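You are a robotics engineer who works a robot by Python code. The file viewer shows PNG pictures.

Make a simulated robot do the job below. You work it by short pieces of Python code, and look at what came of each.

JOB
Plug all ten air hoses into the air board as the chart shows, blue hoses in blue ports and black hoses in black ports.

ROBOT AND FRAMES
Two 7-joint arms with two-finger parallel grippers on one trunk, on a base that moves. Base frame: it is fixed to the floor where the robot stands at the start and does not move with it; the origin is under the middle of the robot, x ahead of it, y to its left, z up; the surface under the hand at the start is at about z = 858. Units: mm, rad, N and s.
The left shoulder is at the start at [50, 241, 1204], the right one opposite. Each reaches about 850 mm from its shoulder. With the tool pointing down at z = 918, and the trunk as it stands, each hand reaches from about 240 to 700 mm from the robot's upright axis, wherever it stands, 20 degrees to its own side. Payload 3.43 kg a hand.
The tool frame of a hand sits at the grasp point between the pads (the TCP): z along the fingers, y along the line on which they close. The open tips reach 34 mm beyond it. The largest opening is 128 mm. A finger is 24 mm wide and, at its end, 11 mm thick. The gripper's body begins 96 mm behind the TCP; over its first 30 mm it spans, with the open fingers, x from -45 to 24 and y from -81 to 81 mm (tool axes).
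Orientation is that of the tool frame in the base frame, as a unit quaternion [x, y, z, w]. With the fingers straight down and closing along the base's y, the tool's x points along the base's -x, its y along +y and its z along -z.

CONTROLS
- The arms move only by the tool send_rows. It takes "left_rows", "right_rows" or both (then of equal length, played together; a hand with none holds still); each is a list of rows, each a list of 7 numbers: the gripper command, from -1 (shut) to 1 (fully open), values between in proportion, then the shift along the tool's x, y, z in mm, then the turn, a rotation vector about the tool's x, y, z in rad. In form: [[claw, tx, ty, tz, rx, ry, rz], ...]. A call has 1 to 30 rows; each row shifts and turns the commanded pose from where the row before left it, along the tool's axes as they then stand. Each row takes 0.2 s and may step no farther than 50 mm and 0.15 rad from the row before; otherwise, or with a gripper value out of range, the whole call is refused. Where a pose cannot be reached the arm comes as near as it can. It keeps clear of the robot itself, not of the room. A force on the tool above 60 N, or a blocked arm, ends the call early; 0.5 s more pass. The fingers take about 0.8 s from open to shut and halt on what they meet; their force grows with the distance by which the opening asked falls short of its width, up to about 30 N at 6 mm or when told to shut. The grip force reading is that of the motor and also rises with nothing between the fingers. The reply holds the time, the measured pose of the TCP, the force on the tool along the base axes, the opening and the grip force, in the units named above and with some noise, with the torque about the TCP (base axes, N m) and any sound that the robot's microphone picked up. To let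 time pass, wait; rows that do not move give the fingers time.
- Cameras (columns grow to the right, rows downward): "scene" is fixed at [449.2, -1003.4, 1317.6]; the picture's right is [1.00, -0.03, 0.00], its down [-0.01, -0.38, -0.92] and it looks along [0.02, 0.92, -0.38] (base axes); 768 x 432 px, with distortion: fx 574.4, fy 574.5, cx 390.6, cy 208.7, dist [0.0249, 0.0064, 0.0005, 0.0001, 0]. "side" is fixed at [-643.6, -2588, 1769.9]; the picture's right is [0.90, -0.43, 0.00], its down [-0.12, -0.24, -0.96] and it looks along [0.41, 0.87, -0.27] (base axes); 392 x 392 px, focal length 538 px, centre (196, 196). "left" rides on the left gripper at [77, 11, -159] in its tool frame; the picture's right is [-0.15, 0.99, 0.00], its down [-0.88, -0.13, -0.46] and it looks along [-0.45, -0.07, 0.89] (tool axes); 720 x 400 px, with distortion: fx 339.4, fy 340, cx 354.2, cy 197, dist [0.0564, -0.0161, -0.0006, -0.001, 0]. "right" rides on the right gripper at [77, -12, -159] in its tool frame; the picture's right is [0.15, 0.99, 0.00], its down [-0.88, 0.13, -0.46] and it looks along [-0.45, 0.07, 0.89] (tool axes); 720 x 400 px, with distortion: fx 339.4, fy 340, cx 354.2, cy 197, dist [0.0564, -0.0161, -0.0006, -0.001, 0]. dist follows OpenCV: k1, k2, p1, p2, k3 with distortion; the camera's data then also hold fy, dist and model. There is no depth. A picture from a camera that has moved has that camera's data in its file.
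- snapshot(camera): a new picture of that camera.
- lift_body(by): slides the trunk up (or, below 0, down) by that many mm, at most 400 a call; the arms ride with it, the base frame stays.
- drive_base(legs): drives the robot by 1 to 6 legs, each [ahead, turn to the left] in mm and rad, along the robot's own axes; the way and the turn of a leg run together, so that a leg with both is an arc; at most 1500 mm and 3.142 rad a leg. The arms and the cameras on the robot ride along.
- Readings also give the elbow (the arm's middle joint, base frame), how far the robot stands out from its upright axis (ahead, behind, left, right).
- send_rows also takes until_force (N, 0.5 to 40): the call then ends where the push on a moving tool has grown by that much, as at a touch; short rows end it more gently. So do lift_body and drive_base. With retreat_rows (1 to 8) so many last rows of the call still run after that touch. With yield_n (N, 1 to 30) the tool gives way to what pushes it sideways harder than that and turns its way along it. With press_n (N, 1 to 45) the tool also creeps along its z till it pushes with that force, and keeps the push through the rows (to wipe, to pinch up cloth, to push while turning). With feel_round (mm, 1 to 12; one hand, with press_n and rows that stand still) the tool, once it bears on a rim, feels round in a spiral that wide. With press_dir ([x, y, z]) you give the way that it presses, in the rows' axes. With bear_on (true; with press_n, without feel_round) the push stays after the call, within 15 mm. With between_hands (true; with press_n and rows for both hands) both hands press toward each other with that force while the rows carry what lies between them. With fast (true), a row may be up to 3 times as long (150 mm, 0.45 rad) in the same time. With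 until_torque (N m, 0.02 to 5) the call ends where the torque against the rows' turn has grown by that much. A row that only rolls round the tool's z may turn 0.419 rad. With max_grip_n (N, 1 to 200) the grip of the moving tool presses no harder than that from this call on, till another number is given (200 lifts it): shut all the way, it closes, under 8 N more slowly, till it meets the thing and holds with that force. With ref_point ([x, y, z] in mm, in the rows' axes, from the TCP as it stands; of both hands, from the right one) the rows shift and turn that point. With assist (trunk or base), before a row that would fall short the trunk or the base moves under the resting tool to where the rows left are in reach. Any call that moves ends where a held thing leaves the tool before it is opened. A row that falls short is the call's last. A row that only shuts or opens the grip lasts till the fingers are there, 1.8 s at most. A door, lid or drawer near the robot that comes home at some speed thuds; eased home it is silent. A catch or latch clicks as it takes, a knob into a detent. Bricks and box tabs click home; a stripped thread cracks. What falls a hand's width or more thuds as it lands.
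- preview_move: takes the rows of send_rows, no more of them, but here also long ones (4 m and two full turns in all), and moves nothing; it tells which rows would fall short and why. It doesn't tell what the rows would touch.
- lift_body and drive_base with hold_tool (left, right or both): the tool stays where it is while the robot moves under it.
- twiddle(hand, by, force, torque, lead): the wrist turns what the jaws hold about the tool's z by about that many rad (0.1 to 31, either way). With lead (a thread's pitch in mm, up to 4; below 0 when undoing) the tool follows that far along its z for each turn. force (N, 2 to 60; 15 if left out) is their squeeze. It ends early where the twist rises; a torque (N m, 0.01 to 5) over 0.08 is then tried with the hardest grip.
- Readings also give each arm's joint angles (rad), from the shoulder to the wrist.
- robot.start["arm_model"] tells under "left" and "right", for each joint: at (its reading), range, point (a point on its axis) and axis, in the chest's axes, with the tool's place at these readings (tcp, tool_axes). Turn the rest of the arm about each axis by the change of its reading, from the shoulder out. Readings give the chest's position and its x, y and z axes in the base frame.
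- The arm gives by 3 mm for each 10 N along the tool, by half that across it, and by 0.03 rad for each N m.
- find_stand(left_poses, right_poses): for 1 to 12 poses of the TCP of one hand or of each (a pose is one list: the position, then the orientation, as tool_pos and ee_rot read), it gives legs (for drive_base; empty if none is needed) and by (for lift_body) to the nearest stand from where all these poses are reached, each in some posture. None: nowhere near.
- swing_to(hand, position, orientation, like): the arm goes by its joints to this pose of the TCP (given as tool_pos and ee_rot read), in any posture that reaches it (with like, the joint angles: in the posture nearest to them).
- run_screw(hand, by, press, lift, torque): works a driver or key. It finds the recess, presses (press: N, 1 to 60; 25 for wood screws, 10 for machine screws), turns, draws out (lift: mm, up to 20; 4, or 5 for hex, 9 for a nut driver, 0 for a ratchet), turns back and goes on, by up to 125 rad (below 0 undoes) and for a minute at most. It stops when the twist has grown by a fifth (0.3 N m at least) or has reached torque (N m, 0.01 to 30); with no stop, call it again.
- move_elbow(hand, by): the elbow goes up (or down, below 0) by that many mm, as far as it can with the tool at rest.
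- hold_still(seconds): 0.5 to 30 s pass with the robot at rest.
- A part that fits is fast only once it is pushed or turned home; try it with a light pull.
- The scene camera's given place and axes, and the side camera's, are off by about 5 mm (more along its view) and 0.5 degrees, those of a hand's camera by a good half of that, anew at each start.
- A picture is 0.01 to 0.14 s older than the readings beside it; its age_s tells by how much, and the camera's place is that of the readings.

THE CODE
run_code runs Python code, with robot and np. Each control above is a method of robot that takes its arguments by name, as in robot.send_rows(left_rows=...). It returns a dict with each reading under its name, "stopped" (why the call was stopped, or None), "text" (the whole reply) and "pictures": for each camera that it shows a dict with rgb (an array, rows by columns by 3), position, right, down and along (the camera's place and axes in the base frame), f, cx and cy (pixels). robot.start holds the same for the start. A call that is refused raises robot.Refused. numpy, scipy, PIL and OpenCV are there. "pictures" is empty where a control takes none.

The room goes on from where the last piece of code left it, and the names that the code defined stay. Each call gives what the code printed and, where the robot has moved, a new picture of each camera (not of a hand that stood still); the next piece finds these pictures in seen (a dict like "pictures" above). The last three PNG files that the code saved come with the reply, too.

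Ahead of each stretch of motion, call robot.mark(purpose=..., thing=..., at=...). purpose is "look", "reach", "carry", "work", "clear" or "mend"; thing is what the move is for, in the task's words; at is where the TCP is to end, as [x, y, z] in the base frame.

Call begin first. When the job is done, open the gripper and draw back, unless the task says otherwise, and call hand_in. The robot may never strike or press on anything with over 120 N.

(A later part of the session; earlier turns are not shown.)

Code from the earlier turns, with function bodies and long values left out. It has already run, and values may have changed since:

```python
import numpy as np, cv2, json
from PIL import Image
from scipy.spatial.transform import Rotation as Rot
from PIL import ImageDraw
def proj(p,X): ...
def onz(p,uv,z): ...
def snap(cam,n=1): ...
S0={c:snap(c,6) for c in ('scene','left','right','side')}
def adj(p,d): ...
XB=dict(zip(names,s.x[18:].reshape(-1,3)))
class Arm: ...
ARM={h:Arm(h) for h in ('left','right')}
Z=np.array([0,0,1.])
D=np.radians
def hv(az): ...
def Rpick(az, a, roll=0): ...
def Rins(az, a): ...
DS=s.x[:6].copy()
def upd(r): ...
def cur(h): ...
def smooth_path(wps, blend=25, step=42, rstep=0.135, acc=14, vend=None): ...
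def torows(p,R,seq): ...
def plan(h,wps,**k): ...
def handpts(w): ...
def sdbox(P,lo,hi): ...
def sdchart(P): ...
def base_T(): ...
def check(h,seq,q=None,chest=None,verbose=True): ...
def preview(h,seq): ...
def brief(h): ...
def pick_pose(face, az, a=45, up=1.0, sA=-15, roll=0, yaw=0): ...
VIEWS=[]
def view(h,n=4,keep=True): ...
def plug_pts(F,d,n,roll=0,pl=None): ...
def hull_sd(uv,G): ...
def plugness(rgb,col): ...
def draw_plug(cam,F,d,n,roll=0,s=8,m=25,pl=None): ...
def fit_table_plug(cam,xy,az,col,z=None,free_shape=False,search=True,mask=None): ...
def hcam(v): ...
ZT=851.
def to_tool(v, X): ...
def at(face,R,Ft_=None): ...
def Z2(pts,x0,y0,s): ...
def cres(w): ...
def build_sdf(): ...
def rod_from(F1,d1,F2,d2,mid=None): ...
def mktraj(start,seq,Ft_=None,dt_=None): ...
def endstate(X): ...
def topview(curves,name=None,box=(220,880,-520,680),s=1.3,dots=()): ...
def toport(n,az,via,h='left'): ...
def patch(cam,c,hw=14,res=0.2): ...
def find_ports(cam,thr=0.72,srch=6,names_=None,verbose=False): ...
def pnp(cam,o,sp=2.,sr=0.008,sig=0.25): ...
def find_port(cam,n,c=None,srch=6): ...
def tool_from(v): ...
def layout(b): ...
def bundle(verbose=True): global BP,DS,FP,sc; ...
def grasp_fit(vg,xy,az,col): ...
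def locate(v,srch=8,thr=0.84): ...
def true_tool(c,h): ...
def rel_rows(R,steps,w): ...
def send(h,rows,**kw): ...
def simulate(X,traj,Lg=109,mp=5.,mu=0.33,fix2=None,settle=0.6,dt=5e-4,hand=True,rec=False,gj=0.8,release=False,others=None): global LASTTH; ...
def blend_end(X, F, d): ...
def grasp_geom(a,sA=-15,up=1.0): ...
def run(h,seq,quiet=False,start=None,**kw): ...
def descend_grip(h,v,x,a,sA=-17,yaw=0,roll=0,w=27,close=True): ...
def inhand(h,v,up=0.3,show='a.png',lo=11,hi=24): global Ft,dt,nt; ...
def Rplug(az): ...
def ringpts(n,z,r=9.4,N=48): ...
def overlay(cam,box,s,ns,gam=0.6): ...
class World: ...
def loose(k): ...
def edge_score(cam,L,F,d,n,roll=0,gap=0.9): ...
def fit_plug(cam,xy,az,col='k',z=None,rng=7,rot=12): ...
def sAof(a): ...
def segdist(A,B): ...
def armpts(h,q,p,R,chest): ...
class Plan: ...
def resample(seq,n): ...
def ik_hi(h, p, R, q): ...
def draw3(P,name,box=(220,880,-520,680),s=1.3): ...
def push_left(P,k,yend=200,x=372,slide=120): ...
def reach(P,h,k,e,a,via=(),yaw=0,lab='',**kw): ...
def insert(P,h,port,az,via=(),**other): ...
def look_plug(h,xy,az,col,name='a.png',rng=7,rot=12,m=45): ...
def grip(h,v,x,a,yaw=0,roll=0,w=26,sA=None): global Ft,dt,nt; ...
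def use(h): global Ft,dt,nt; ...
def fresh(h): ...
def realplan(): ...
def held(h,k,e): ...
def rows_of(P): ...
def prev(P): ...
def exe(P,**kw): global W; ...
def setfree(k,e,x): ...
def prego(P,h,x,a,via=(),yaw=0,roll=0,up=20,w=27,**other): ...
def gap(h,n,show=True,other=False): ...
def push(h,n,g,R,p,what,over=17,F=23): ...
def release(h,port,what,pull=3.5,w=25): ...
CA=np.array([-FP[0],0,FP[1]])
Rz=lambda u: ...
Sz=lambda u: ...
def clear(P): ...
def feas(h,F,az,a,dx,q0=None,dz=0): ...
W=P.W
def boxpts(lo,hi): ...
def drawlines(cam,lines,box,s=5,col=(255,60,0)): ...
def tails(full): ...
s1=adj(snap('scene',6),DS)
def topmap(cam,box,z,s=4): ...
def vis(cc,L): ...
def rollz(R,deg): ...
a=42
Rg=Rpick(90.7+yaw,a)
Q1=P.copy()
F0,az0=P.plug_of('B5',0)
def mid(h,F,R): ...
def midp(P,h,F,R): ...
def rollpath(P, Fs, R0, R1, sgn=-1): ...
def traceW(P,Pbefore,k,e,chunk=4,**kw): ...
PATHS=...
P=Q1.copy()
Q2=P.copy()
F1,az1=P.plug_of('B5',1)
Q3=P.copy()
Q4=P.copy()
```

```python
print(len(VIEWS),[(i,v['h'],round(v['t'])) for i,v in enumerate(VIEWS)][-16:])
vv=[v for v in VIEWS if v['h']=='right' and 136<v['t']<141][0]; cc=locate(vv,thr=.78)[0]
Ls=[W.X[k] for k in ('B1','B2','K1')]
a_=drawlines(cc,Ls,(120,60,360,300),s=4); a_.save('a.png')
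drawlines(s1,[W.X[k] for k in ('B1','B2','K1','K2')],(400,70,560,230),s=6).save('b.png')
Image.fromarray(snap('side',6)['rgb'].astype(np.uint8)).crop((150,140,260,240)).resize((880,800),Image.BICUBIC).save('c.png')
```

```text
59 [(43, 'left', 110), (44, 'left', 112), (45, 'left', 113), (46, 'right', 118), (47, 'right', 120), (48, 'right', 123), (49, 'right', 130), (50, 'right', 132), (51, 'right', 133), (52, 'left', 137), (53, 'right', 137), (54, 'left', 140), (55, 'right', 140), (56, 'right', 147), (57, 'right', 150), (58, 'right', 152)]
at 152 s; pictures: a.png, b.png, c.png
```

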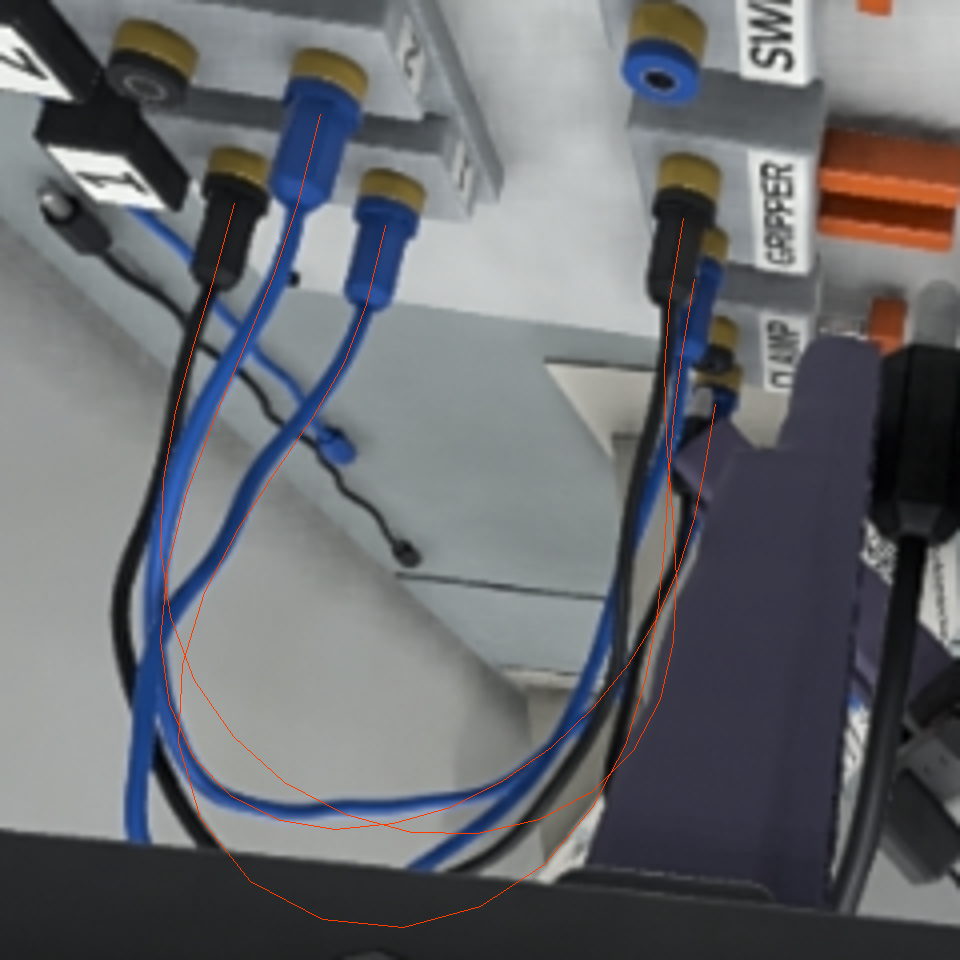

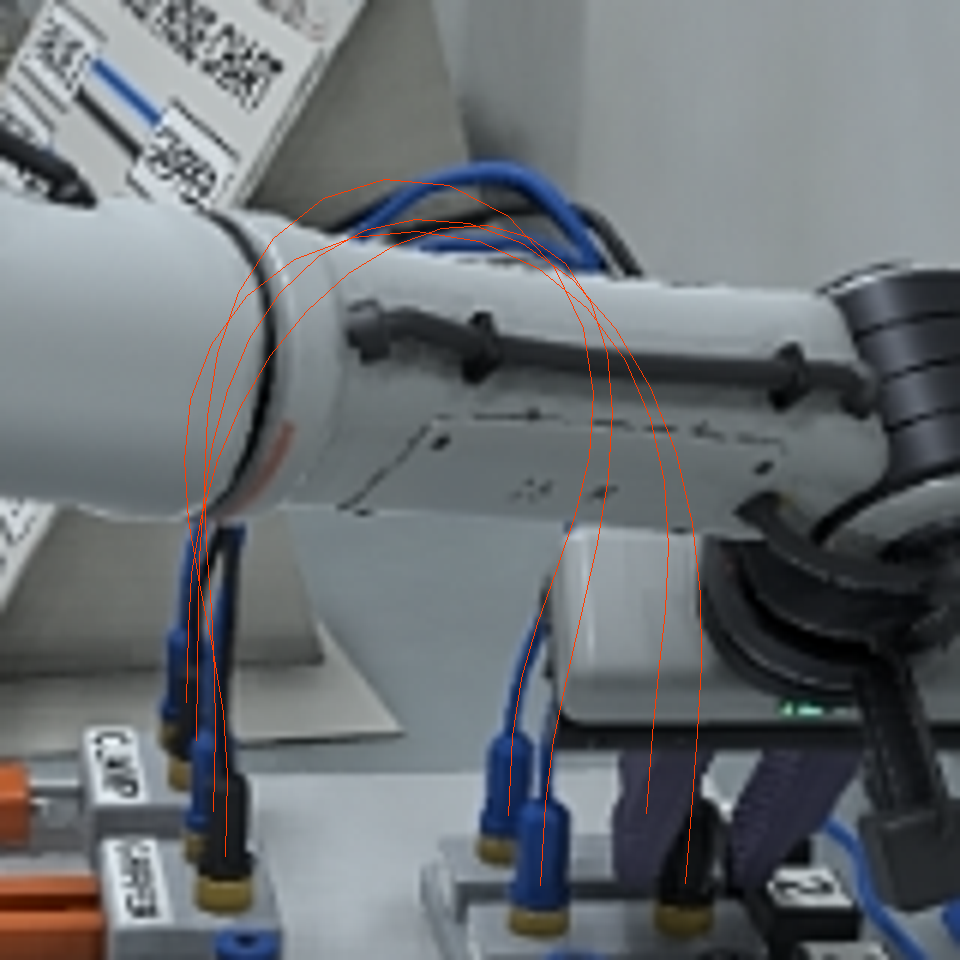

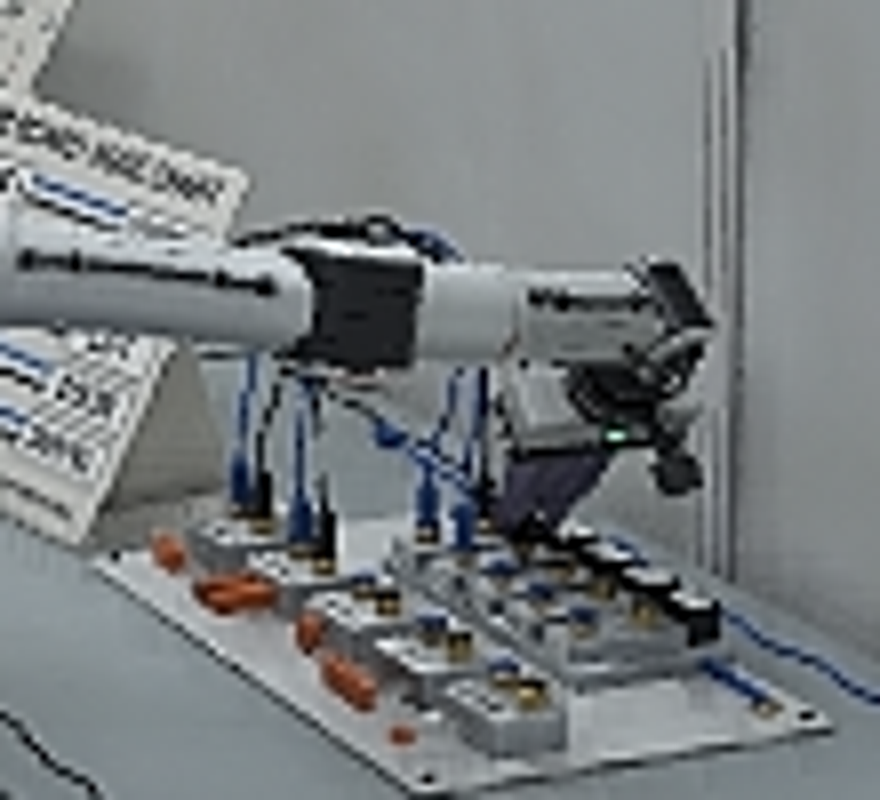

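```python
def dump(P,name,box=(240,880,-520,260),s=1.5):
    ks=list(P.W.X); im=topview([P.W.X[k] for k in ks],None,box,s); d=ImageDraw.Draw(im); x0,x1,y0,y1=box; f=lambda Q:((y1-Q[1])*s,(x1-Q[0])*s)
    for h in ARM:
        pts,rad=armpts(h,P.q[h],*P.H[h][:2],P.chest)
        for Q,r_ in zip(pts[8:],rad[8:]): u,w=f(Q); d.ellipse([u-r_*s,w-r_*s,u+r_*s,w+r_*s],outline=(150,150,150))
    if name: im.save(name)
    return im
def sheet(Ps,name,**kw):
    ims=[np.array(dump(P,None,s=0.95,**kw)) for P in Ps]
    if len(ims)%2: ims.append(ims[0]*0)
    Image.fromarray(np.vstack([np.hstack(ims[i:i+2]) for i in range(0,len(ims),2)])).save(name)
Fs=[(F0+[-3,2,45],0.0),((792,30,985),.08),((745,-35,1045),.3),((630,-110,1040),.68),((560,-165,965),1)]
P=Q1.copy(); P.go('to LIb',blend=40,right=[midp(P,'right',F,R) for F,R in rollpath(P,Fs,Rg,Rins(255,a))]+[P.up('right',XB['LIb']+Z*24,255),P.up('right',XB['LIb'],255)])
for mu in (0.33,0.22):
    tr,Wt=traceW(P,Q1,'B5',1,mu=mu); print(mu,[tuple(int(v) for v in t[[0,1,3]]) for t in tr])
P.seat('right','LIb'); R2=P.copy(); F1,az1=P.plug_of('B5',1); print(F1,az1)
reach(P,'right','B5',1,42,yaw=0,via=[P.back('right',70,25),((640,-330,1060),Rpick(285,0),26)]); R3=P.copy()
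P.go('to V3b',blend=40,right=[P.tilt('right',F1+Z*40-hv(az1)*15,az1,5),P.tilt('right',(740,-340,980),295,45),P.up('right',(680,-200,1000),275),P.up('right',(650,-95,945),270),P.up('right',XB['V3b']+Z*24,270)])
P.go('in',right=[P.up('right',XB['V3b'],270)],rep=False,settle=.4); P.seat('right','V3b'); R4=P.copy()
sheet([Q2,Q4,R2,R4],'a.png')
```

```text
[to LIb] 29 rows right: err 0.000 marg 0.31 q [ 1.58  1.34 -1.97  2.03  2.17 -0.63 -1.09] arms 372 {'r-body-valves': 28, 'r-body-wall': 28}
   B5: moved 339 hand 0 tens 6 free- (array([ 817., -426.,  859.]), -69, 4)
0.33 [(808, -430, 808), (808, -427, 808), (809, -427, 809), (809, -427, 809), (812, -427, 812), (816, -425, 816), (818, -425, 818), (817, -425, 817)]
0.22 [(809, -429, 809), (808, -429, 808), (807, -431, 807), (809, -431, 809), (812, -431, 812), (816, -429, 816), (828, -437, 828), (830, -439, 830)]
[ 816.89 -425.95  858.95] 291.0001316412752
[reach B5-] 18 rows right: err 0.000 marg 0.46 q [ 1.47  0.36 -2.01  0.78  1.09 -1.29 -1.29] arms 372 {}
   
[to V3b] 19 rows right: err 0.000 marg 0.30 q [ 1.64  0.81 -1.96  1.51  2.52 -0.85 -1.36] arms 372 {}
   B5: moved 384 hand 0 tens 0 twist 120
at 152 s; pictures: a.png
```

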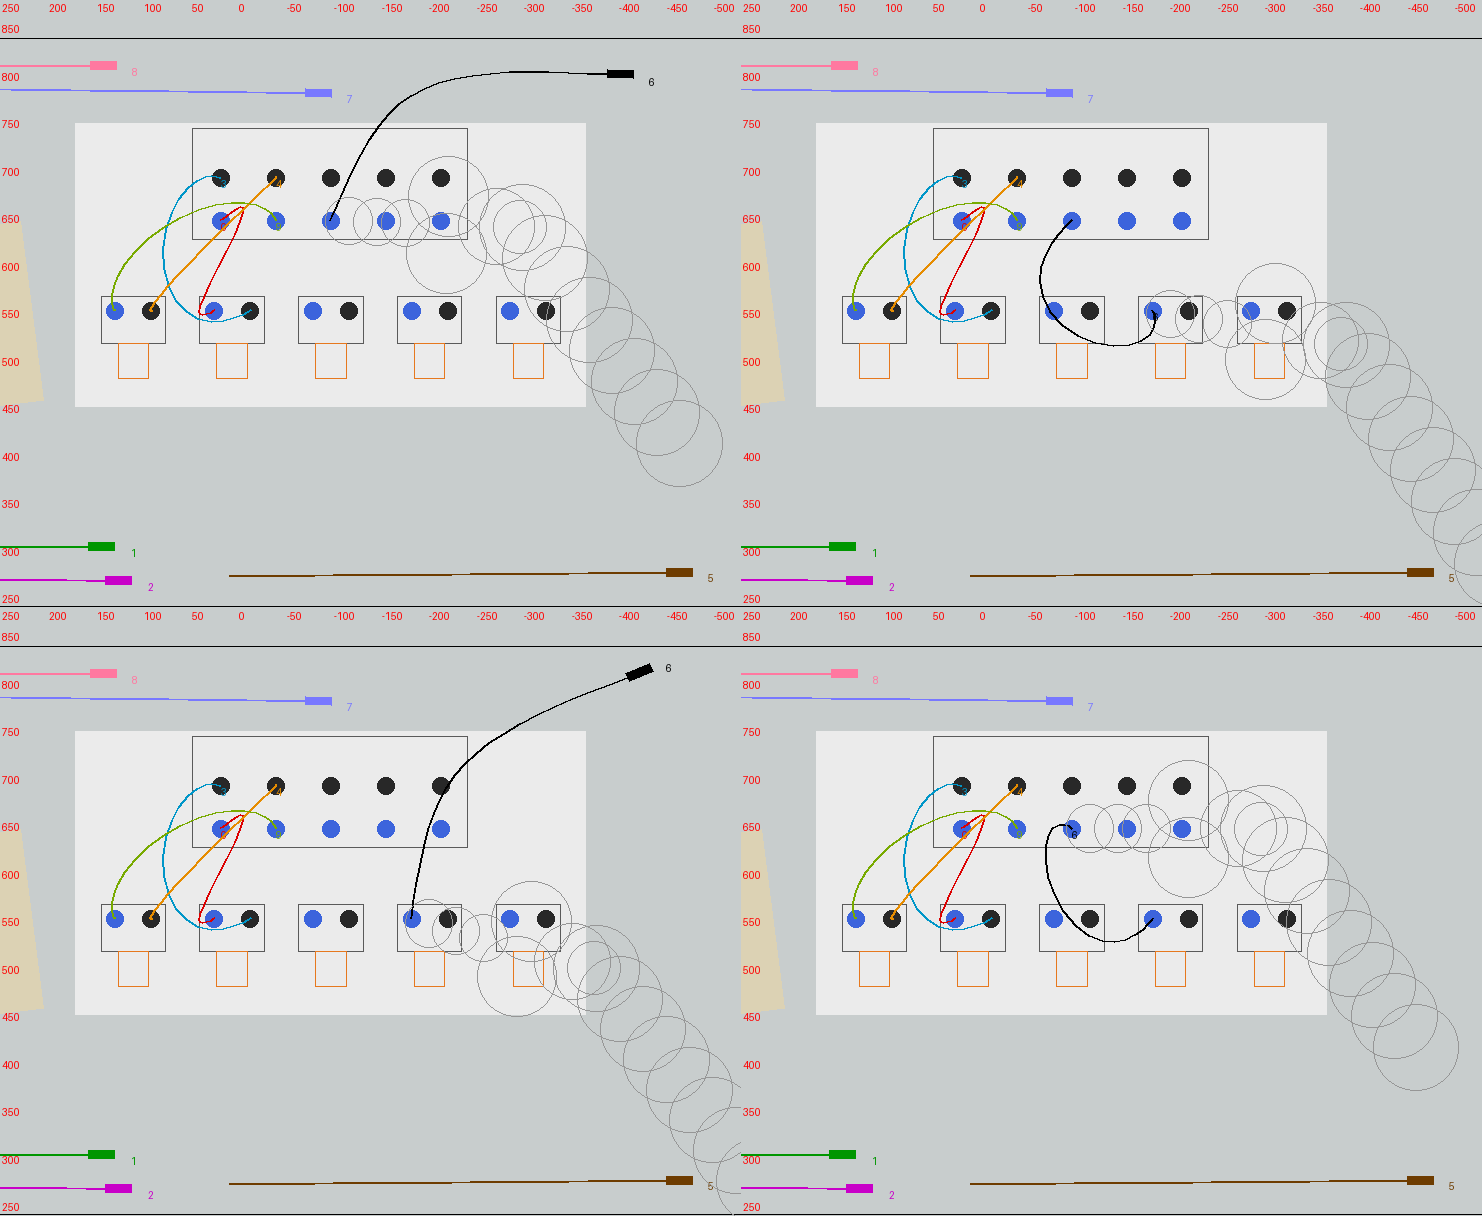

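```python
cL=hcam(VIEWS[43]); print(cL['position'])
for px in ((130,260),(128,220),(55,160),(233,190)):
    print(px,[onz(cL,px,z).round() for z in (450,700,800,850,950)])
sd=snap('side',8)
im=Image.fromarray(sd['rgb'].astype(np.uint8)).crop((40,180,220,392)).resize((1080,1272),Image.BICUBIC); d=ImageDraw.Draw(im)
def dl(l,col): d.line([tuple((u-[40,180]+.5)*6) for u in proj(sd,np.array(l,float))],fill=col,width=1)
dl([(236,-505,851),(236,660,851)],'red')
for y,col in ((-170,'yellow'),):
    for x in (72,142,236): dl([(x,y,0),(x,y,900)],col)
    for z in range(0,901,100): dl([(0,y,z),(300,y,z)],col)
im.save('a.png')
```

```text
[ 339.41  -33.28 1086.53]
(130, 260) [array([[-140.,   21.,  450.]]), array([[ 48.,  -0., 700.]]), array([[124.,  -9., 800.]]), array([[161., -13., 850.]]), array([[237., -22., 950.]])]
(128, 220) [array([[-151.,   99.,  450.]]), array([[ 41.,  47., 700.]]), array([[119.,  26., 800.]]), array([[157.,  16., 850.]]), array([[234.,  -5., 950.]])]
(55, 160) [array([[-316.,  235.,  450.]]), array([[-58., 130., 700.]]), array([[ 45.,  88., 800.]]), array([[ 96.,  67., 850.]]), array([[199.,  24., 950.]])]
(233, 190) [array([[ 56., 144., 450.]]), array([[167.,  74., 700.]]), array([[212.,  46., 800.]]), array([[234.,  32., 850.]]), array([[279.,   5., 950.]])]
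at 152 s; pictures: a.png
```

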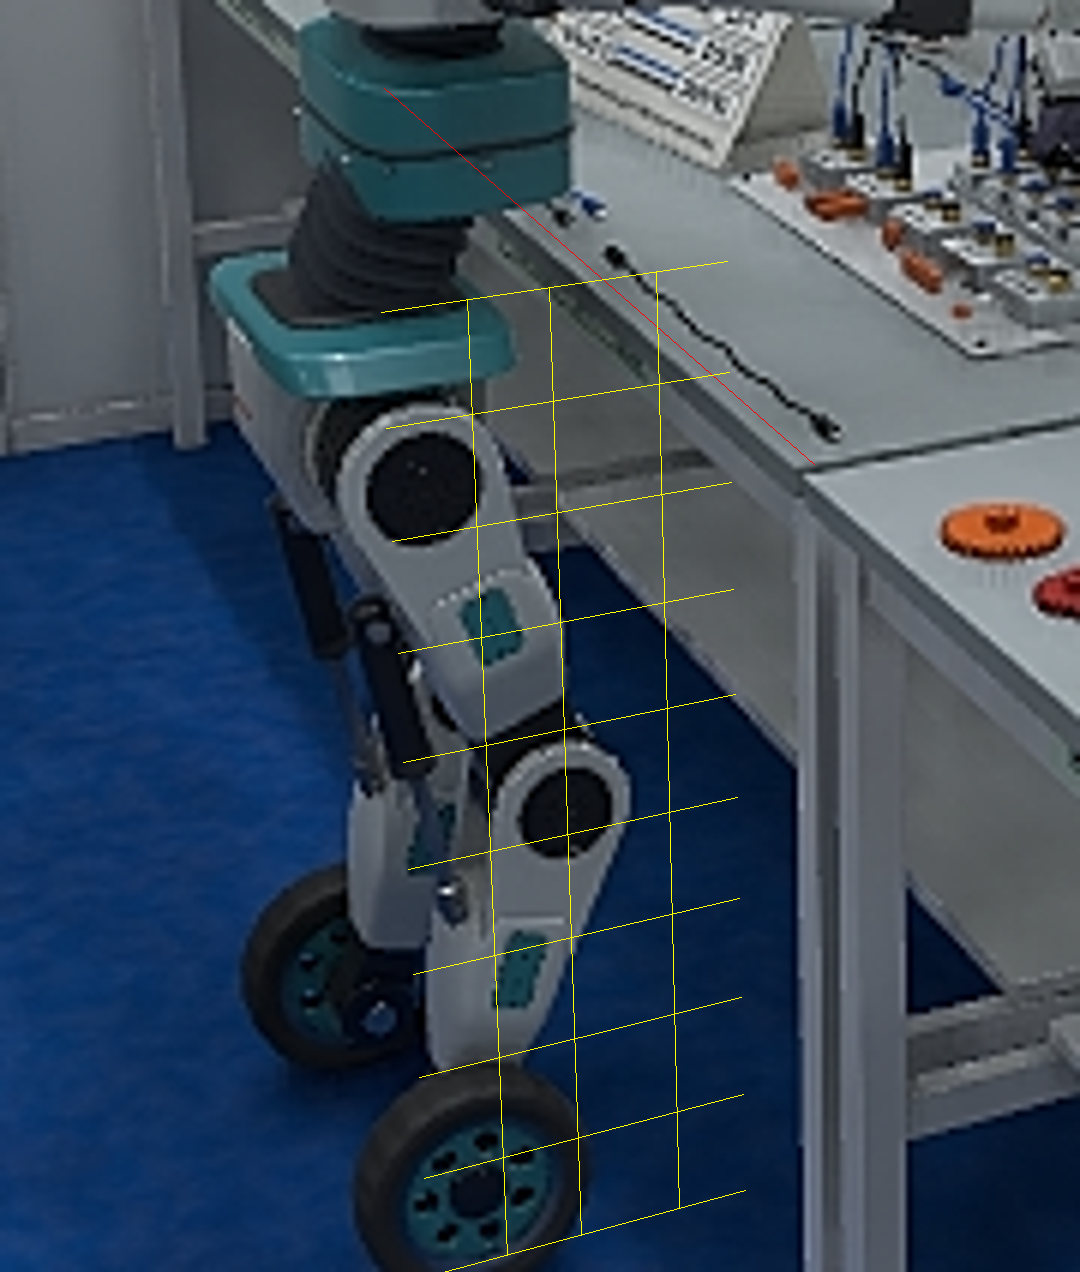

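```python
def grab_asis(P,h,k,e):
    p,R,_=P.H[h]; F,az=P.plug_of(k,e); Fa=R.T@(F-p); Fa[1]=0; da=R.T@hv(az); da[1]=0; da/=np.linalg.norm(da)
    P.hold[h]=(k,e,None,Fa); P.W.end[k][e]=(h,Fa,da); P.W.Th[k]=0.; P.H[h]=(p,R,0)
def letgo(P,h,w=24):
    k,e,_,_=P.hold.pop(h); P.W.end[k][e]=None; P.H[h]=(*P.H[h][:2],w)
def rev_pose(F,az,a,yaw,s=10):
    # reverse grasp: the hand leans over the stem; s: how far behind the face the fingers' corner lands
    R=Rpick(az+180+yaw,a); A_=np.r_[np.array(F[:2],float),ZT+0.5]-hv(az)*s
    return A_-R@CA,R
def shift_stand(P,dx):
    P.chest=(P.chest[0]+[dx,0,0],P.chest[1]); p,R,w=P.H['left']; P.H['left']=(p+[dx,0,0],R,w)
P=Q3.copy(); shift_stand(P,7); F1,az1=P.plug_of('B5',1)
P.go('to LIb',blend=40,right=[P.tilt('right',F1+Z*40,az1+20,5),P.tilt('right',(720,-370,980),280,45),P.up('right',(600,-260,990),255),P.up('right',(556,-180,945),240),P.up('right',XB['LIb']+Z*24,240)])
P.go('in',right=[P.up('right',XB['LIb'],240)],rep=False,settle=.4); P.seat('right','LIb'); Q4=P.copy()
Fk,azk=P.plug_of('K5',1); pk,Rk=rev_pose(Fk,azk,48,-20,s=6)
Fs=[((560,-250,1010),.15),((690,-215,1030),.55),((775,-100,985),.9),((798,30,935),1)]
p0,R0,_=P.back('right',55,15)
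P.go('to K5-',blend=50,right=[(p0,R0,24)]+[(np.array(F,float),R,22) for F,R in rollpath(P,Fs,R0,Rk,+1)]+[(pk+Z*26,Rk,24),(pk,Rk,24)]); grab_asis(P,'right','K5',1); Q5=P.copy()
Rk2=Rpick(70,48)
P.go('fetch',right=[midp(P,'right',Fk+[0,-25,22],Rk),midp(P,'right',(808,-150,880),Rk),midp(P,'right',(790,-330,875),Rk2),midp(P,'right',(770,-420,858),Rk2)]); letgo(P,'right'); Q6=P.copy()
sheet([Q4,Q5,Q6],'a.png')
```

```text
[to LIb] 19 rows right: err 0.000 marg 0.24 q [ 1.63  1.49 -2.    2.27  1.73 -0.46 -0.51] arms 372 {}
   B5: moved 374 hand 0 tens 0 twist -128
[to K5-] 31 rows right: err 0.000 marg 0.20 q [ 1.29 -0.2  -1.67  0.28  2.31 -0.77  2.  ] arms 355 {'r-fing-board': 27, 'r-body-valves': 8, 'r-body-wall': 18}
   B5: moved 15 hand 0 tens 0 twist -144
[fetch] 17 rows right: err 0.111 marg 0.21 q [ 1.24  0.83 -1.49  0.51  2.5  -1.37  1.37] arms 362 {'r-fing-board': 23, 'r-body-valves': 12, 'r-body-wall': 13}
code18:67: RuntimeWarning: invalid value encountered in arcsin
  def endstate(X): d=X[-1]-X[-2]; return X[-1].round(0),round(np.degrees(np.arctan2(d[1],d[0]))),round(np.degrees(np.arcsin(d[2]/27.5)))
Traceback (most recent call last):
  File "code98", line 21, in <module>
    P.go('fetch',right=[midp(P,'right',Fk+[0,-25,22],Rk),midp(P,'right',(808,-150,880),Rk),midp(P,'right',(790,-330,875),Rk2),midp(P,'right',(770,-420,858),Rk2)]); letgo(P,'right'); Q6=P.copy()
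    ~~~~^^^^^^^^^^^^^^^^^^^^^^^^^^^^^^^^^^^^^^^^^^^^^^^^^^^^^^^^^^^^^^^^^^^^^^^^^^^^^^^^^^^^^^^^^^^^^^^^^^^^^^^^^^^^^^^^^^^^^^^^^^^^^^^^^^^^^^^^^^^^^^^^^^^^^^^^^^
  File "code40", line 40, in go
    if sim: s.W.step({h:[s.H[h]]+full[h] for h in ARM},settle=settle,rep=rep,**s.kw)
            ~~~~~~~~^^^^^^^^^^^^^^^^^^^^^^^^^^^^^^^^^^^^^^^^^^^^^^^^^^^^^^^^^^^^^^^^
  File "code38", line 72, in step
    if s.end[k][e] is None: txt+=f' free{"+-"[e]} '+str(endstate(X[b] if e else X[b][::-1]))
                                                        ~~~~~~~~^^^^^^^^^^^^^^^^^^^^^^^^^^^
  File "code18", line 67, in endstate
    def endstate(X): d=X[-1]-X[-2]; return X[-1].round(0),round(np.degrees(np.arctan2(d[1],d[0]))),round(np.degrees(np.arcsin(d[2]/27.5)))
                                                                                                   ~~~~~^^^^^^^^^^^^^^^^^^^^^^^^^^^^^^^^^^
ValueError: cannot convert float NaN to integer
at 152 s; pictures: none, as the robot has not moved
```

```python
def endstate(X): d=X[-1]-X[-2]; return X[-1].round(0),round(np.degrees(np.arctan2(d[1],d[0]))),round(np.degrees(np.arcsin(np.clip(d[2]/np.linalg.norm(d),-1,1))))
P=Q4.copy(); ak=42
Fk,azk=P.plug_of('K5',1); pk,Rk=rev_pose(Fk,azk,ak,-21,s=5)
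Fs=[((560,-250,1010),.15),((690,-215,1030),.55),((770,-100,990),.9),((792,30,945),1)]
p0,R0,_=P.back('right',55,15)
P.go('to K5-',blend=50,right=[(p0,R0,24)]+[(np.array(F,float),R,22) for F,R in rollpath(P,Fs,R0,Rk,+1)]+[(pk+Z*26,Rk,24),(pk,Rk,24)]); grab_asis(P,'right','K5',1); Q5=P.copy()
P.go('fetch',sim=False,right=[midp(P,'right',Fk+[-3,-20,22],Rk),midp(P,'right',(800,-120,885),Rk),midp(P,'right',(790,-300,875),Rpick(62,ak)),midp(P,'right',(745,-415,858.5),Rpick(55,ak))])
tr,Wt=traceW(P,Q5,'K5',0,chunk=2); print(tr)
```

```text
[to K5-] 31 rows right: err 0.263 marg 0.03 q [ 1.29 -0.3  -1.4   0.16  1.93 -0.86  2.09] arms 334 {'r-fing-board': 29, 'r-body-valves': 20, 'r-body-wall': 18}
   B5: moved 15 hand 0 tens 0 twist -144
[fetch] 17 rows right: err 0.003 marg 0.12 q [ 1.39  1.   -1.84  0.88  2.57 -0.98  1.64] arms 344 {'r-fing-board': 9, 'r-body-valves': 25, 'r-body-wall': 14}
[[ 812.  584.  858.  854.]
 [ 860.  385.  559.  860.]
 [ 857.  118.  463.  857.]
 [ 858.   28.  462.  858.]
 [ 859.  -55.  462.  859.]
 [ 860. -133.  464.  860.]
 [ 861. -211.  470.  865.]
 [ 861. -288.  477.  865.]
 [ 861. -307.  484.  866.]]
at 152 s; pictures: none, as the robot has not moved
```

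```python
def wsd(p,R,dx,dz=0,dh=0,h='right'):
    Rc=Rot.from_rotvec([0,0,D(dh)]).as_matrix(); c=np.array([dx,0,1203.2+dz]); Ps=ARM[h].fk(ARM[h].q0,(0,0,0)); L=np.linalg.norm(Ps[0]-Ps[2][5])
    return np.linalg.norm(p-R[:,2]*L-(c+Rc@Ps[2][1]))
Ps=ARM['right'].fk(ARM['right'].q0,(0,0,0)); print(Ps[2],Ps[0],np.linalg.norm(Ps[0]-Ps[2][5]))
AR=np.vstack([W.X[k] for k in ('B1','B2','K1','K2')])
for a_ in (42,46,50):
    for yaw,roll in ((-12,0),(-16,0),(-20,0),(-8,-8),(-10,-8),(-12,-6),(-12,6)):
        R=Rpick(90+yaw,a_,roll); p=np.r_[810.8,143,ZT+.5+24*abs(np.sin(D(roll)))]-R@CA; Hh=handpts(24)@R.T+p; cl=clear(Hh[80:])
        Q=(AR-p)@R; da=min(sdbox(Q,(-30,-62,-160),(24,62,-96)).min(),(np.hypot(Q[:,0],Q[:,1])-48)[(Q[:,2]<-160)&(Q[:,2]>-310)].min(initial=99))
        print(a_,yaw,roll,'ws',round(wsd(p,R,145)),round(wsd(p,R,150)),round(wsd(p,R,140,0,4)),'wall',round(cl['wall'].min()),'valves',round(cl['valves'].min()),'arch',round(da))
```

```text
[[  50.  -176.8    0. ]
 [  50.  -241.2    0. ]
 [ 134.7 -278.8    7.4]
 [ 339.7 -349.    30.7]
 [ 382.7 -266.    60.3]
 [ 433.6  -77.1  118.3]
 [ 433.6  -77.1   63.3]] [ 433.6  -77.1 -117.7] 236.0
42 -12 0 ws 636 631 624 wall 12 valves 22 arch 28
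42 -16 0 ws 626 622 614 wall 18 valves 20 arch 20
42 -20 0 ws 617 613 605 wall 25 valves 20 arch 11
42 -8 -8 ws 621 616 609 wall 19 valves 19 arch 18
42 -10 -8 ws 616 612 604 wall 23 valves 18 arch 13
42 -12 -6 ws 618 613 606 wall 23 valves 19 arch 14
42 -12 6 ws 653 649 641 wall 1 valves 31 arch 41
46 -12 0 ws 631 627 619 wall 11 valves 14 arch 28
46 -16 0 ws 621 617 609 wall 18 valves 12 arch 19
46 -20 0 ws 611 607 599 wall 25 valves 12 arch 9
46 -8 -8 ws 619 614 607 wall 18 valves 12 arch 18
46 -10 -8 ws 614 609 602 wall 20 valves 10 arch 13
46 -12 -6 ws 614 610 602 wall 20 valves 11 arch 14
46 -12 6 ws 648 644 636 wall -5 valves 23 arch 40
50 -12 0 ws 628 624 617 wall 10 valves 8 arch 28
50 -16 0 ws 617 613 605 wall 18 valves 4 arch 19
50 -20 0 ws 607 602 595 wall 25 valves 4 arch 9
50 -8 -8 ws 618 613 606 wall 14 valves 7 arch 18
50 -10 -8 ws 612 608 601 wall 17 valves 3 arch 13
50 -12 -6 ws 612 608 600 wall 18 valves 3 arch 14
50 -12 6 ws 644 639 632 wall -2 valves 16 arch 39
at 152 s; pictures: none, as the robot has not moved
```

```python
s0=adj(S0['scene'],DS)
def nearest_px(im,box,s=8): return Image.fromarray(im['rgb'].astype(np.uint8)).crop(box).resize(((box[2]-box[0])*s,(box[3]-box[1])*s),Image.BICUBIC)
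# match the plate's near rim between start and now
import cv2
A_=cv2.cvtColor(s0['rgb'].astype(np.uint8),cv2.COLOR_RGB2GRAY)[268:298,36:120]; B_=cv2.cvtColor(s1['rgb'].astype(np.uint8),cv2.COLOR_RGB2GRAY)[255:310,50:200]
m=cv2.matchTemplate(B_,A_,cv2.TM_CCOEFF_NORMED); iy,ix=np.unravel_index(m.argmax(),m.shape); print(ix+50-36,iy+255-268,m.max())
for z in (800,820,840,860):
    print(z,onz(s0,(60,293),z).round(),onz(s1,(60+ix+14,293+iy-13),z).round())
topmap(s1,(-120,300,-280,240),838.,2.5).save('a.png')
```

```text
44 -2 0.8094526
800 [[-123. -104.  800.]] [[ -48. -100.  800.]]
820 [[-101. -139.  820.]] [[ -29. -135.  820.]]
840 [[ -79. -174.  840.]] [[ -10. -170.  840.]]
860 [[ -57. -208.  860.]] [[   8. -205.  860.]]
at 152 s; pictures: a.png
```

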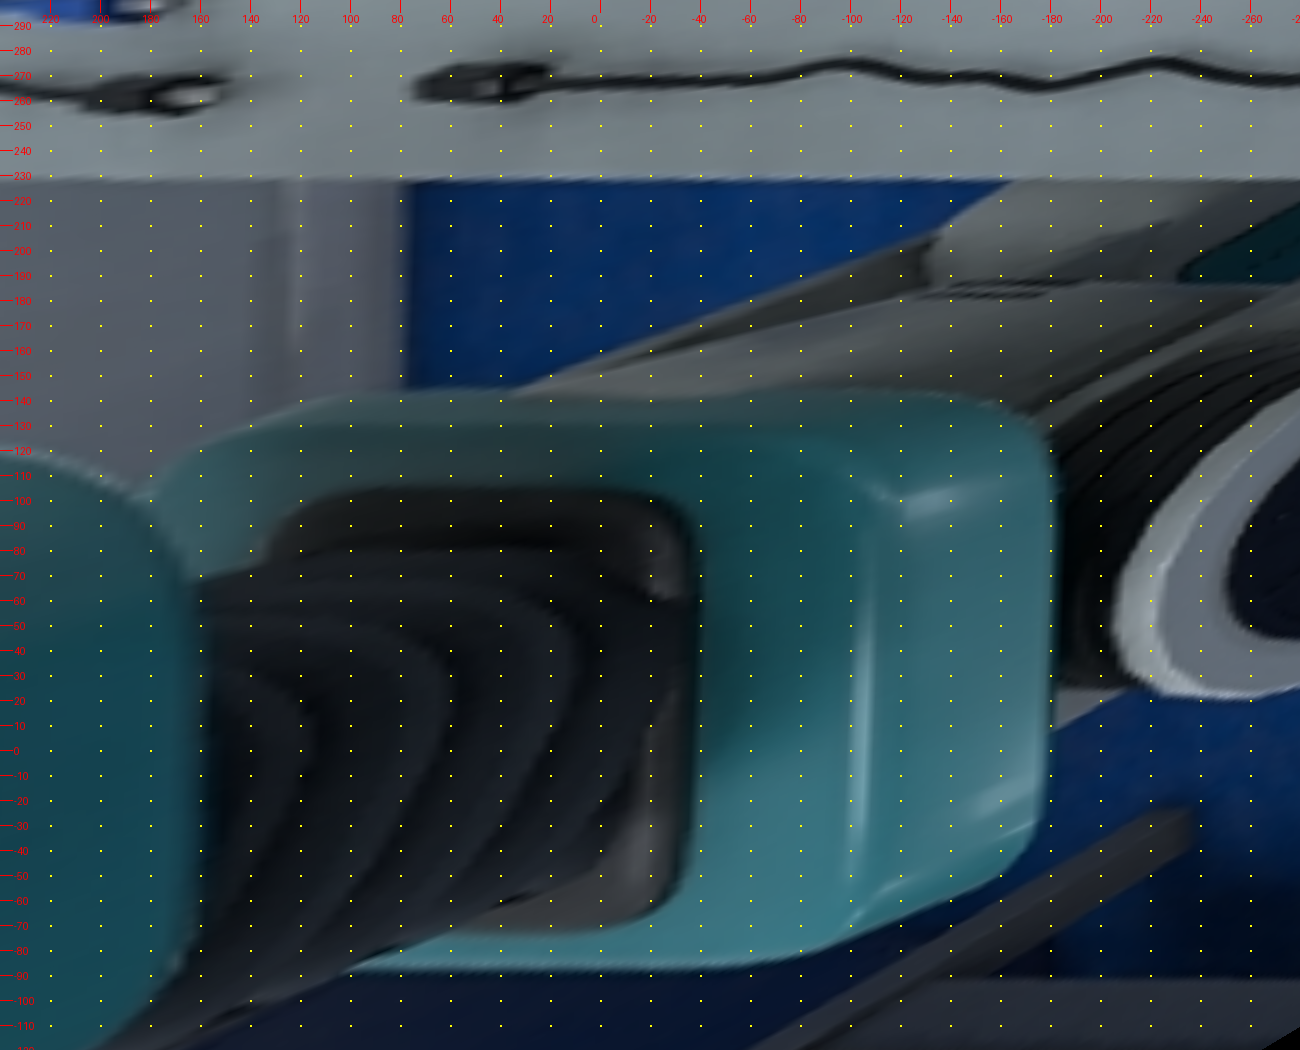

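```python
def drive2(P,ahead,turn,sim=True):
    c,Rc=P.chest; n=max(3,int(max(abs(ahead)/25,abs(turn)/0.03))); tr={h:[] for h in ARM}
    for i in range(n+1):
        u=i/n; th=turn*u; Rt=Rot.from_rotvec([0,0,th]).as_matrix()
        d=Rc@(np.array([np.sin(th),1-np.cos(th),0])*ahead/turn if abs(turn)>1e-6 else np.array([ahead*u,0,0]))
        for h in ARM: tr[h].append((c+d+Rt@(P.H[h][0]-c),Rt@P.H[h][1],P.H[h][2]))
    P.chest=(c+d,Rt@Rc)
    if sim: P.W.step(tr,settle=.4,**P.kw)
    mn={}
    for h in ARM:
        for p,R,w in tr[h]:
            for k,v in clear(handpts(w)@R.T+p).items(): mn[h[0]+'-'+k]=min(mn.get(h[0]+'-'+k,1e9),round(v.min()))
        P.H[h]=tr[h][-1]
    print('drive ->',P.chest[0],{h:P.H[h][0] for h in ARM},{k:v for k,v in mn.items() if v<60}); return P
P=realplan(); a=42; yaw=-14
Rg=Rpick(90.7+yaw,a); Rpre=Rpick(90.7+yaw-15,a); p0,R0,_=P.back('right',55,12)
Fs=[((690,-150,1005),.25),((700,-220,1010),.7),((705,-255,985),1)]
P.go('off',right=[(p0,R0,24)]+[(np.array(F,float),R,14) for F,R in rollpath(P,Fs,R0,Rpre,+1)]); Poff=P.copy()
drive2(P,43,0.26); Q0=P.copy()
reach(P,'right','B5',0,a,yaw=yaw); Q1=P.copy(); F0,az0=P.plug_of('B5',0)
P.go('to V3b',blend=40,right=[midp(P,'right',F,R) for F,R in rollpath(P,PATHS['F'],Rg,Rins(268,a))]+[P.up('right',XB['V3b']+Z*24,268)])
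P.go('in',right=[P.up('right',XB['V3b'],268)],rep=False,settle=.4); P.seat('right','V3b'); Q2=P.copy()
F1,az1=P.plug_of('B5',1)
reach(P,'right','B5',1,40,yaw=14,via=[P.back('right',70,25),((690,-280,1060),Rpick(285,0),26)]); Q3=P.copy()
P.go('to LIb',blend=40,right=[P.tilt('right',F1+Z*40,az1+14,5),P.tilt('right',(720,-370,980),280,45),P.up('right',(600,-260,990),260),P.up('right',(556,-180,945),250),P.up('right',XB['LIb']+Z*24,250)])
P.go('in',right=[P.up('right',XB['LIb'],250)],rep=False,settle=.4); P.seat('right','LIb'); Q4=P.copy()
```

```text
[off] 30 rows right: err 0.000 marg 0.22 q [ 1.71  0.83 -1.98  1.16  2.45 -0.88  2.03] arms 372 {}
   K1: moved 13 hand 0 tens 0 twist 134
   K2: moved 24 hand 0 tens 0 twist 40
   
drive -> [ 114.22    5.06 1205.4 ] {'left': array([184.54, 638.09, 948.53]), 'right': array([791.66, -78.08, 985.  ])} {'r-valves': 47, 'r-wall': 35}
[reach B5+] 7 rows right: err 0.000 marg 0.38 q [ 1.46  0.55 -1.93  0.92  2.48 -0.73  1.98] arms 372 {'r-fing-board': 23, 'r-fing-wall': 24, 'r-body-valves': 20, 'r-body-wall': 25}
   B4: moved 1 hand 9 tens 1 free+ (array([787., 399., 858.]), 90, 2) free- (array([782., -89., 858.]), -91, 3)
[to V3b] 29 rows right: err 0.000 marg 0.38 q [ 1.65  1.24 -1.95  1.7   2.4  -0.82 -1.27] arms 372 {'r-body-valves': 28, 'r-body-wall': 26}
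   B5: moved 277 hand 0 tens 5 free- (array([ 802., -406.,  859.]), -90, 4)
[reach B5-] 17 rows right: err 0.000 marg 0.40 q [ 1.5   0.7  -1.99  0.93  1.13 -1.42 -1.12] arms 372 {'r-fing-board': 27, 'r-body-wall': 24}
   
[to LIb] 18 rows right: err 0.000 marg 0.32 q [ 1.71  1.86 -2.04  2.19  2.07 -0.68 -1.01] arms 372 {'r-body-wall': 25}
   B5: moved 376 hand 0 tens 0 twist -134
at 152 s; pictures: none, as the robot has not moved
```

```python
def grab_soft(P,h,k,e,R_aligned,pivot):
    # the closing fingers turn the plug gradually: a virtual hand yaws from the plug's direction to the real one
    p,R,_=P.H[h]; Rv=R_aligned; pv=pivot-Rv@(R.T@(pivot-p)); P.H[h]=(pv,Rv,24); grab_asis(P,h,k,e)
    rv=Rot.from_matrix(R@Rv.T).as_rotvec(); tr=[]
    for u in np.linspace(0,1,5): Ru=Rot.from_rotvec(rv*u).as_matrix()@Rv; tr.append((pivot-Ru@(R.T@(pivot-p)),Ru,15))
    P.H[h]=(p,R,0); oh='left' if h=='right' else 'right'; P.W.Th={kk:float(v) for kk,v in P.W.Th.items()}; P.W.step({h:tr,oh:[P.H[oh]]*5},settle=.4,**P.kw); print('   max x',P.W.X[k][:,0].max())
P=Q4.copy(); ak=42; yk=-14
Fk,azk=P.plug_of('K5',1); pk,Rk=rev_pose(Fk,azk,ak,yk,s=8)
Fs=[((570,-260,1010),.15),((690,-225,1030),.55),((770,-110,990),.9),((795,20,940),1)]
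p0,R0,_=P.back('right',55,15)
P.go('to K5-',blend=50,right=[(p0,R0,24)]+[(np.array(F,float),R,22) for F,R in rollpath(P,Fs,R0,Rk,+1)]+[(pk+Z*26,Rk,24),(pk,Rk,24)])
grab_soft(P,'right','K5',1,Rpick(90,ak),Fk+[0,9,0]); Q5=P.copy()
P.go('fetch',sim=False,right=[midp(P,'right',Fk+[-8,-15,24],Rk),midp(P,'right',(790,50,885),Rpick(80,ak)),midp(P,'right',(788,-130,885),Rpick(80,ak)),midp(P,'right',(780,-310,872),Rpick(70,ak)),midp(P,'right',(750,-410,858.5),Rpick(58,ak))])
for mu in (.33,.22): tr,Wt=traceW(P,Q5,'K5',0,chunk=2,mu=mu); print(mu,[tuple(int(v) for v in t) for t in tr])
```

```text
[to K5-] 31 rows right: err 0.000 marg 0.34 q [ 1.42  0.19 -1.92  0.58  2.48 -0.75  2.07] arms 372 {'r-body-valves': 21, 'r-body-wall': 8}
   
   K5: moved 12 hand 0 tens 5 free+ (array([811., 625., 858.]), 90, 2)
   max x 822.8280345243219
[fetch] 17 rows right: err 0.000 marg 0.21 q [ 1.19  1.3  -1.61  0.87  2.56 -1.06  1.57] arms 372 {'r-fing-board': 9, 'r-body-valves': 26, 'r-body-wall': 13}
0.33 [(809, 603, 858, 821), (814, 532, 858, 815), (815, 452, 858, 815), (813, 372, 858, 813), (811, 292, 858, 811), (810, 211, 858, 811), (810, 130, 858, 812), (812, 76, 858, 812), (813, 67, 858, 813)]
0.22 [(809, 602, 858, 823), (816, 531, 858, 816), (816, 452, 858, 816), (814, 372, 858, 814), (813, 291, 858, 813), (812, 210, 858, 814), (813, 129, 858, 815), (816, 75, 858, 816), (816, 66, 858, 816)]
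at 152 s; pictures: none, as the robot has not moved
```

```python
P=Q5.copy()
P.go('fetch',right=[midp(P,'right',Fk+[-10,-12,24],Rk),midp(P,'right',(785,50,885),Rpick(78,ak)),midp(P,'right',(785,-130,885),Rpick(80,ak)),midp(P,'right',(775,-320,872),Rpick(70,ak)),midp(P,'right',(740,-425,858.5),Rpick(58,ak))]); letgo(P,'right'); Q6=P.copy()
p0,R0,_=P.H['right']; F0k,az0k=P.plug_of('K5',0); print(F0k,az0k)
reach(P,'right','K5',0,a,yaw=-16,via=[(p0+[0,0,35],R0,24),((780,-200,935),Rpick(72,a),24),((795,-30,925),Rpick(74,a),24)]); Q7=P.copy(); Rg7=P.H['right'][1]
Fs=[(F0k+[-3,2,45],0.0),((797,35,985),.08),((765,-35,1040),.35),((705,-90,1030),.75),((695,-92,960),1)]
P.go('to V3k',blend=40,right=[midp(P,'right',F,R) for F,R in rollpath(P,Fs,Rg7,Rins(272,a))]+[P.up('right',XB['V3k']+Z*24,272)])
P.go('in',right=[P.up('right',XB['V3k'],272)],rep=False,settle=.4); P.seat('right','V3k'); Q8=P.copy()
F1,az1=P.plug_of('K5',1); print(F1,az1)
reach(P,'right','K5',1,42,via=[P.back('right',70,25),((710,-300,1060),Rpick(275,0),26)]); Q9=P.copy()
P.go('to LIk',blend=40,right=[P.tilt('right',F1+Z*40,az1,5),P.tilt('right',(690,-380,980),265,45),P.up('right',(590,-290,990),255),P.up('right',(556,-220,945),250),P.up('right',XB['LIk']+Z*24,250)])
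P.go('in',right=[P.up('right',XB['LIk'],250)],rep=False,settle=.4); P.seat('right','LIk'); Q10=P.copy()
sheet([Q6,Q8,Q9,Q10],'a.png')
```

```text
[fetch] 17 rows right: err 0.000 marg 0.21 q [ 1.18  1.32 -1.61  0.86  2.59 -1.08  1.53] arms 372 {'r-fing-board': 2, 'r-body-valves': 26, 'r-body-wall': 16}
   K5: moved 573 hand 0 tens 7 free+ (array([813.,  52., 858.]), 89, 2)
[813.35  51.75 858.13] 88.50617485480515
[reach K5+] 15 rows right: err 0.000 marg 0.28 q [ 1.47  0.53 -1.94  0.93  2.44 -0.67  2.08] arms 372 {'r-fing-board': 29, 'r-fing-wall': 17, 'r-body-valves': 20, 'r-body-wall': 22}
   
[to V3k] 30 rows right: err 0.000 marg 0.33 q [ 1.63  1.08 -1.94  1.42  2.54 -0.96 -1.45] arms 372 {'r-body-valves': 28, 'r-body-wall': 22}
   K5: moved 245 hand 0 tens 5 free- (array([ 747., -418.,  859.]), -113, 4)
[ 746.58 -417.43  858.91] 245.57065894493417
[reach K5-] 18 rows right: err 0.024 marg 0.03 q [ 1.28  0.18 -1.87  0.06  1.27 -1.59 -1.25] arms 372 {'r-fing-board': 18, 'r-body-wall': -3, 'r-arm-wall': 12}
   
[to LIk] 18 rows right: err 0.018 marg 0.30 q [ 1.85  1.94 -2.09  2.13  2.06 -0.85 -1.05] arms 372 {'r-fing-board': 28, 'r-body-wall': -1, 'r-arm-wall': 12}
   K5: moved 355 hand 0 tens 0 twist -160
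at 152 s; pictures: a.png
```

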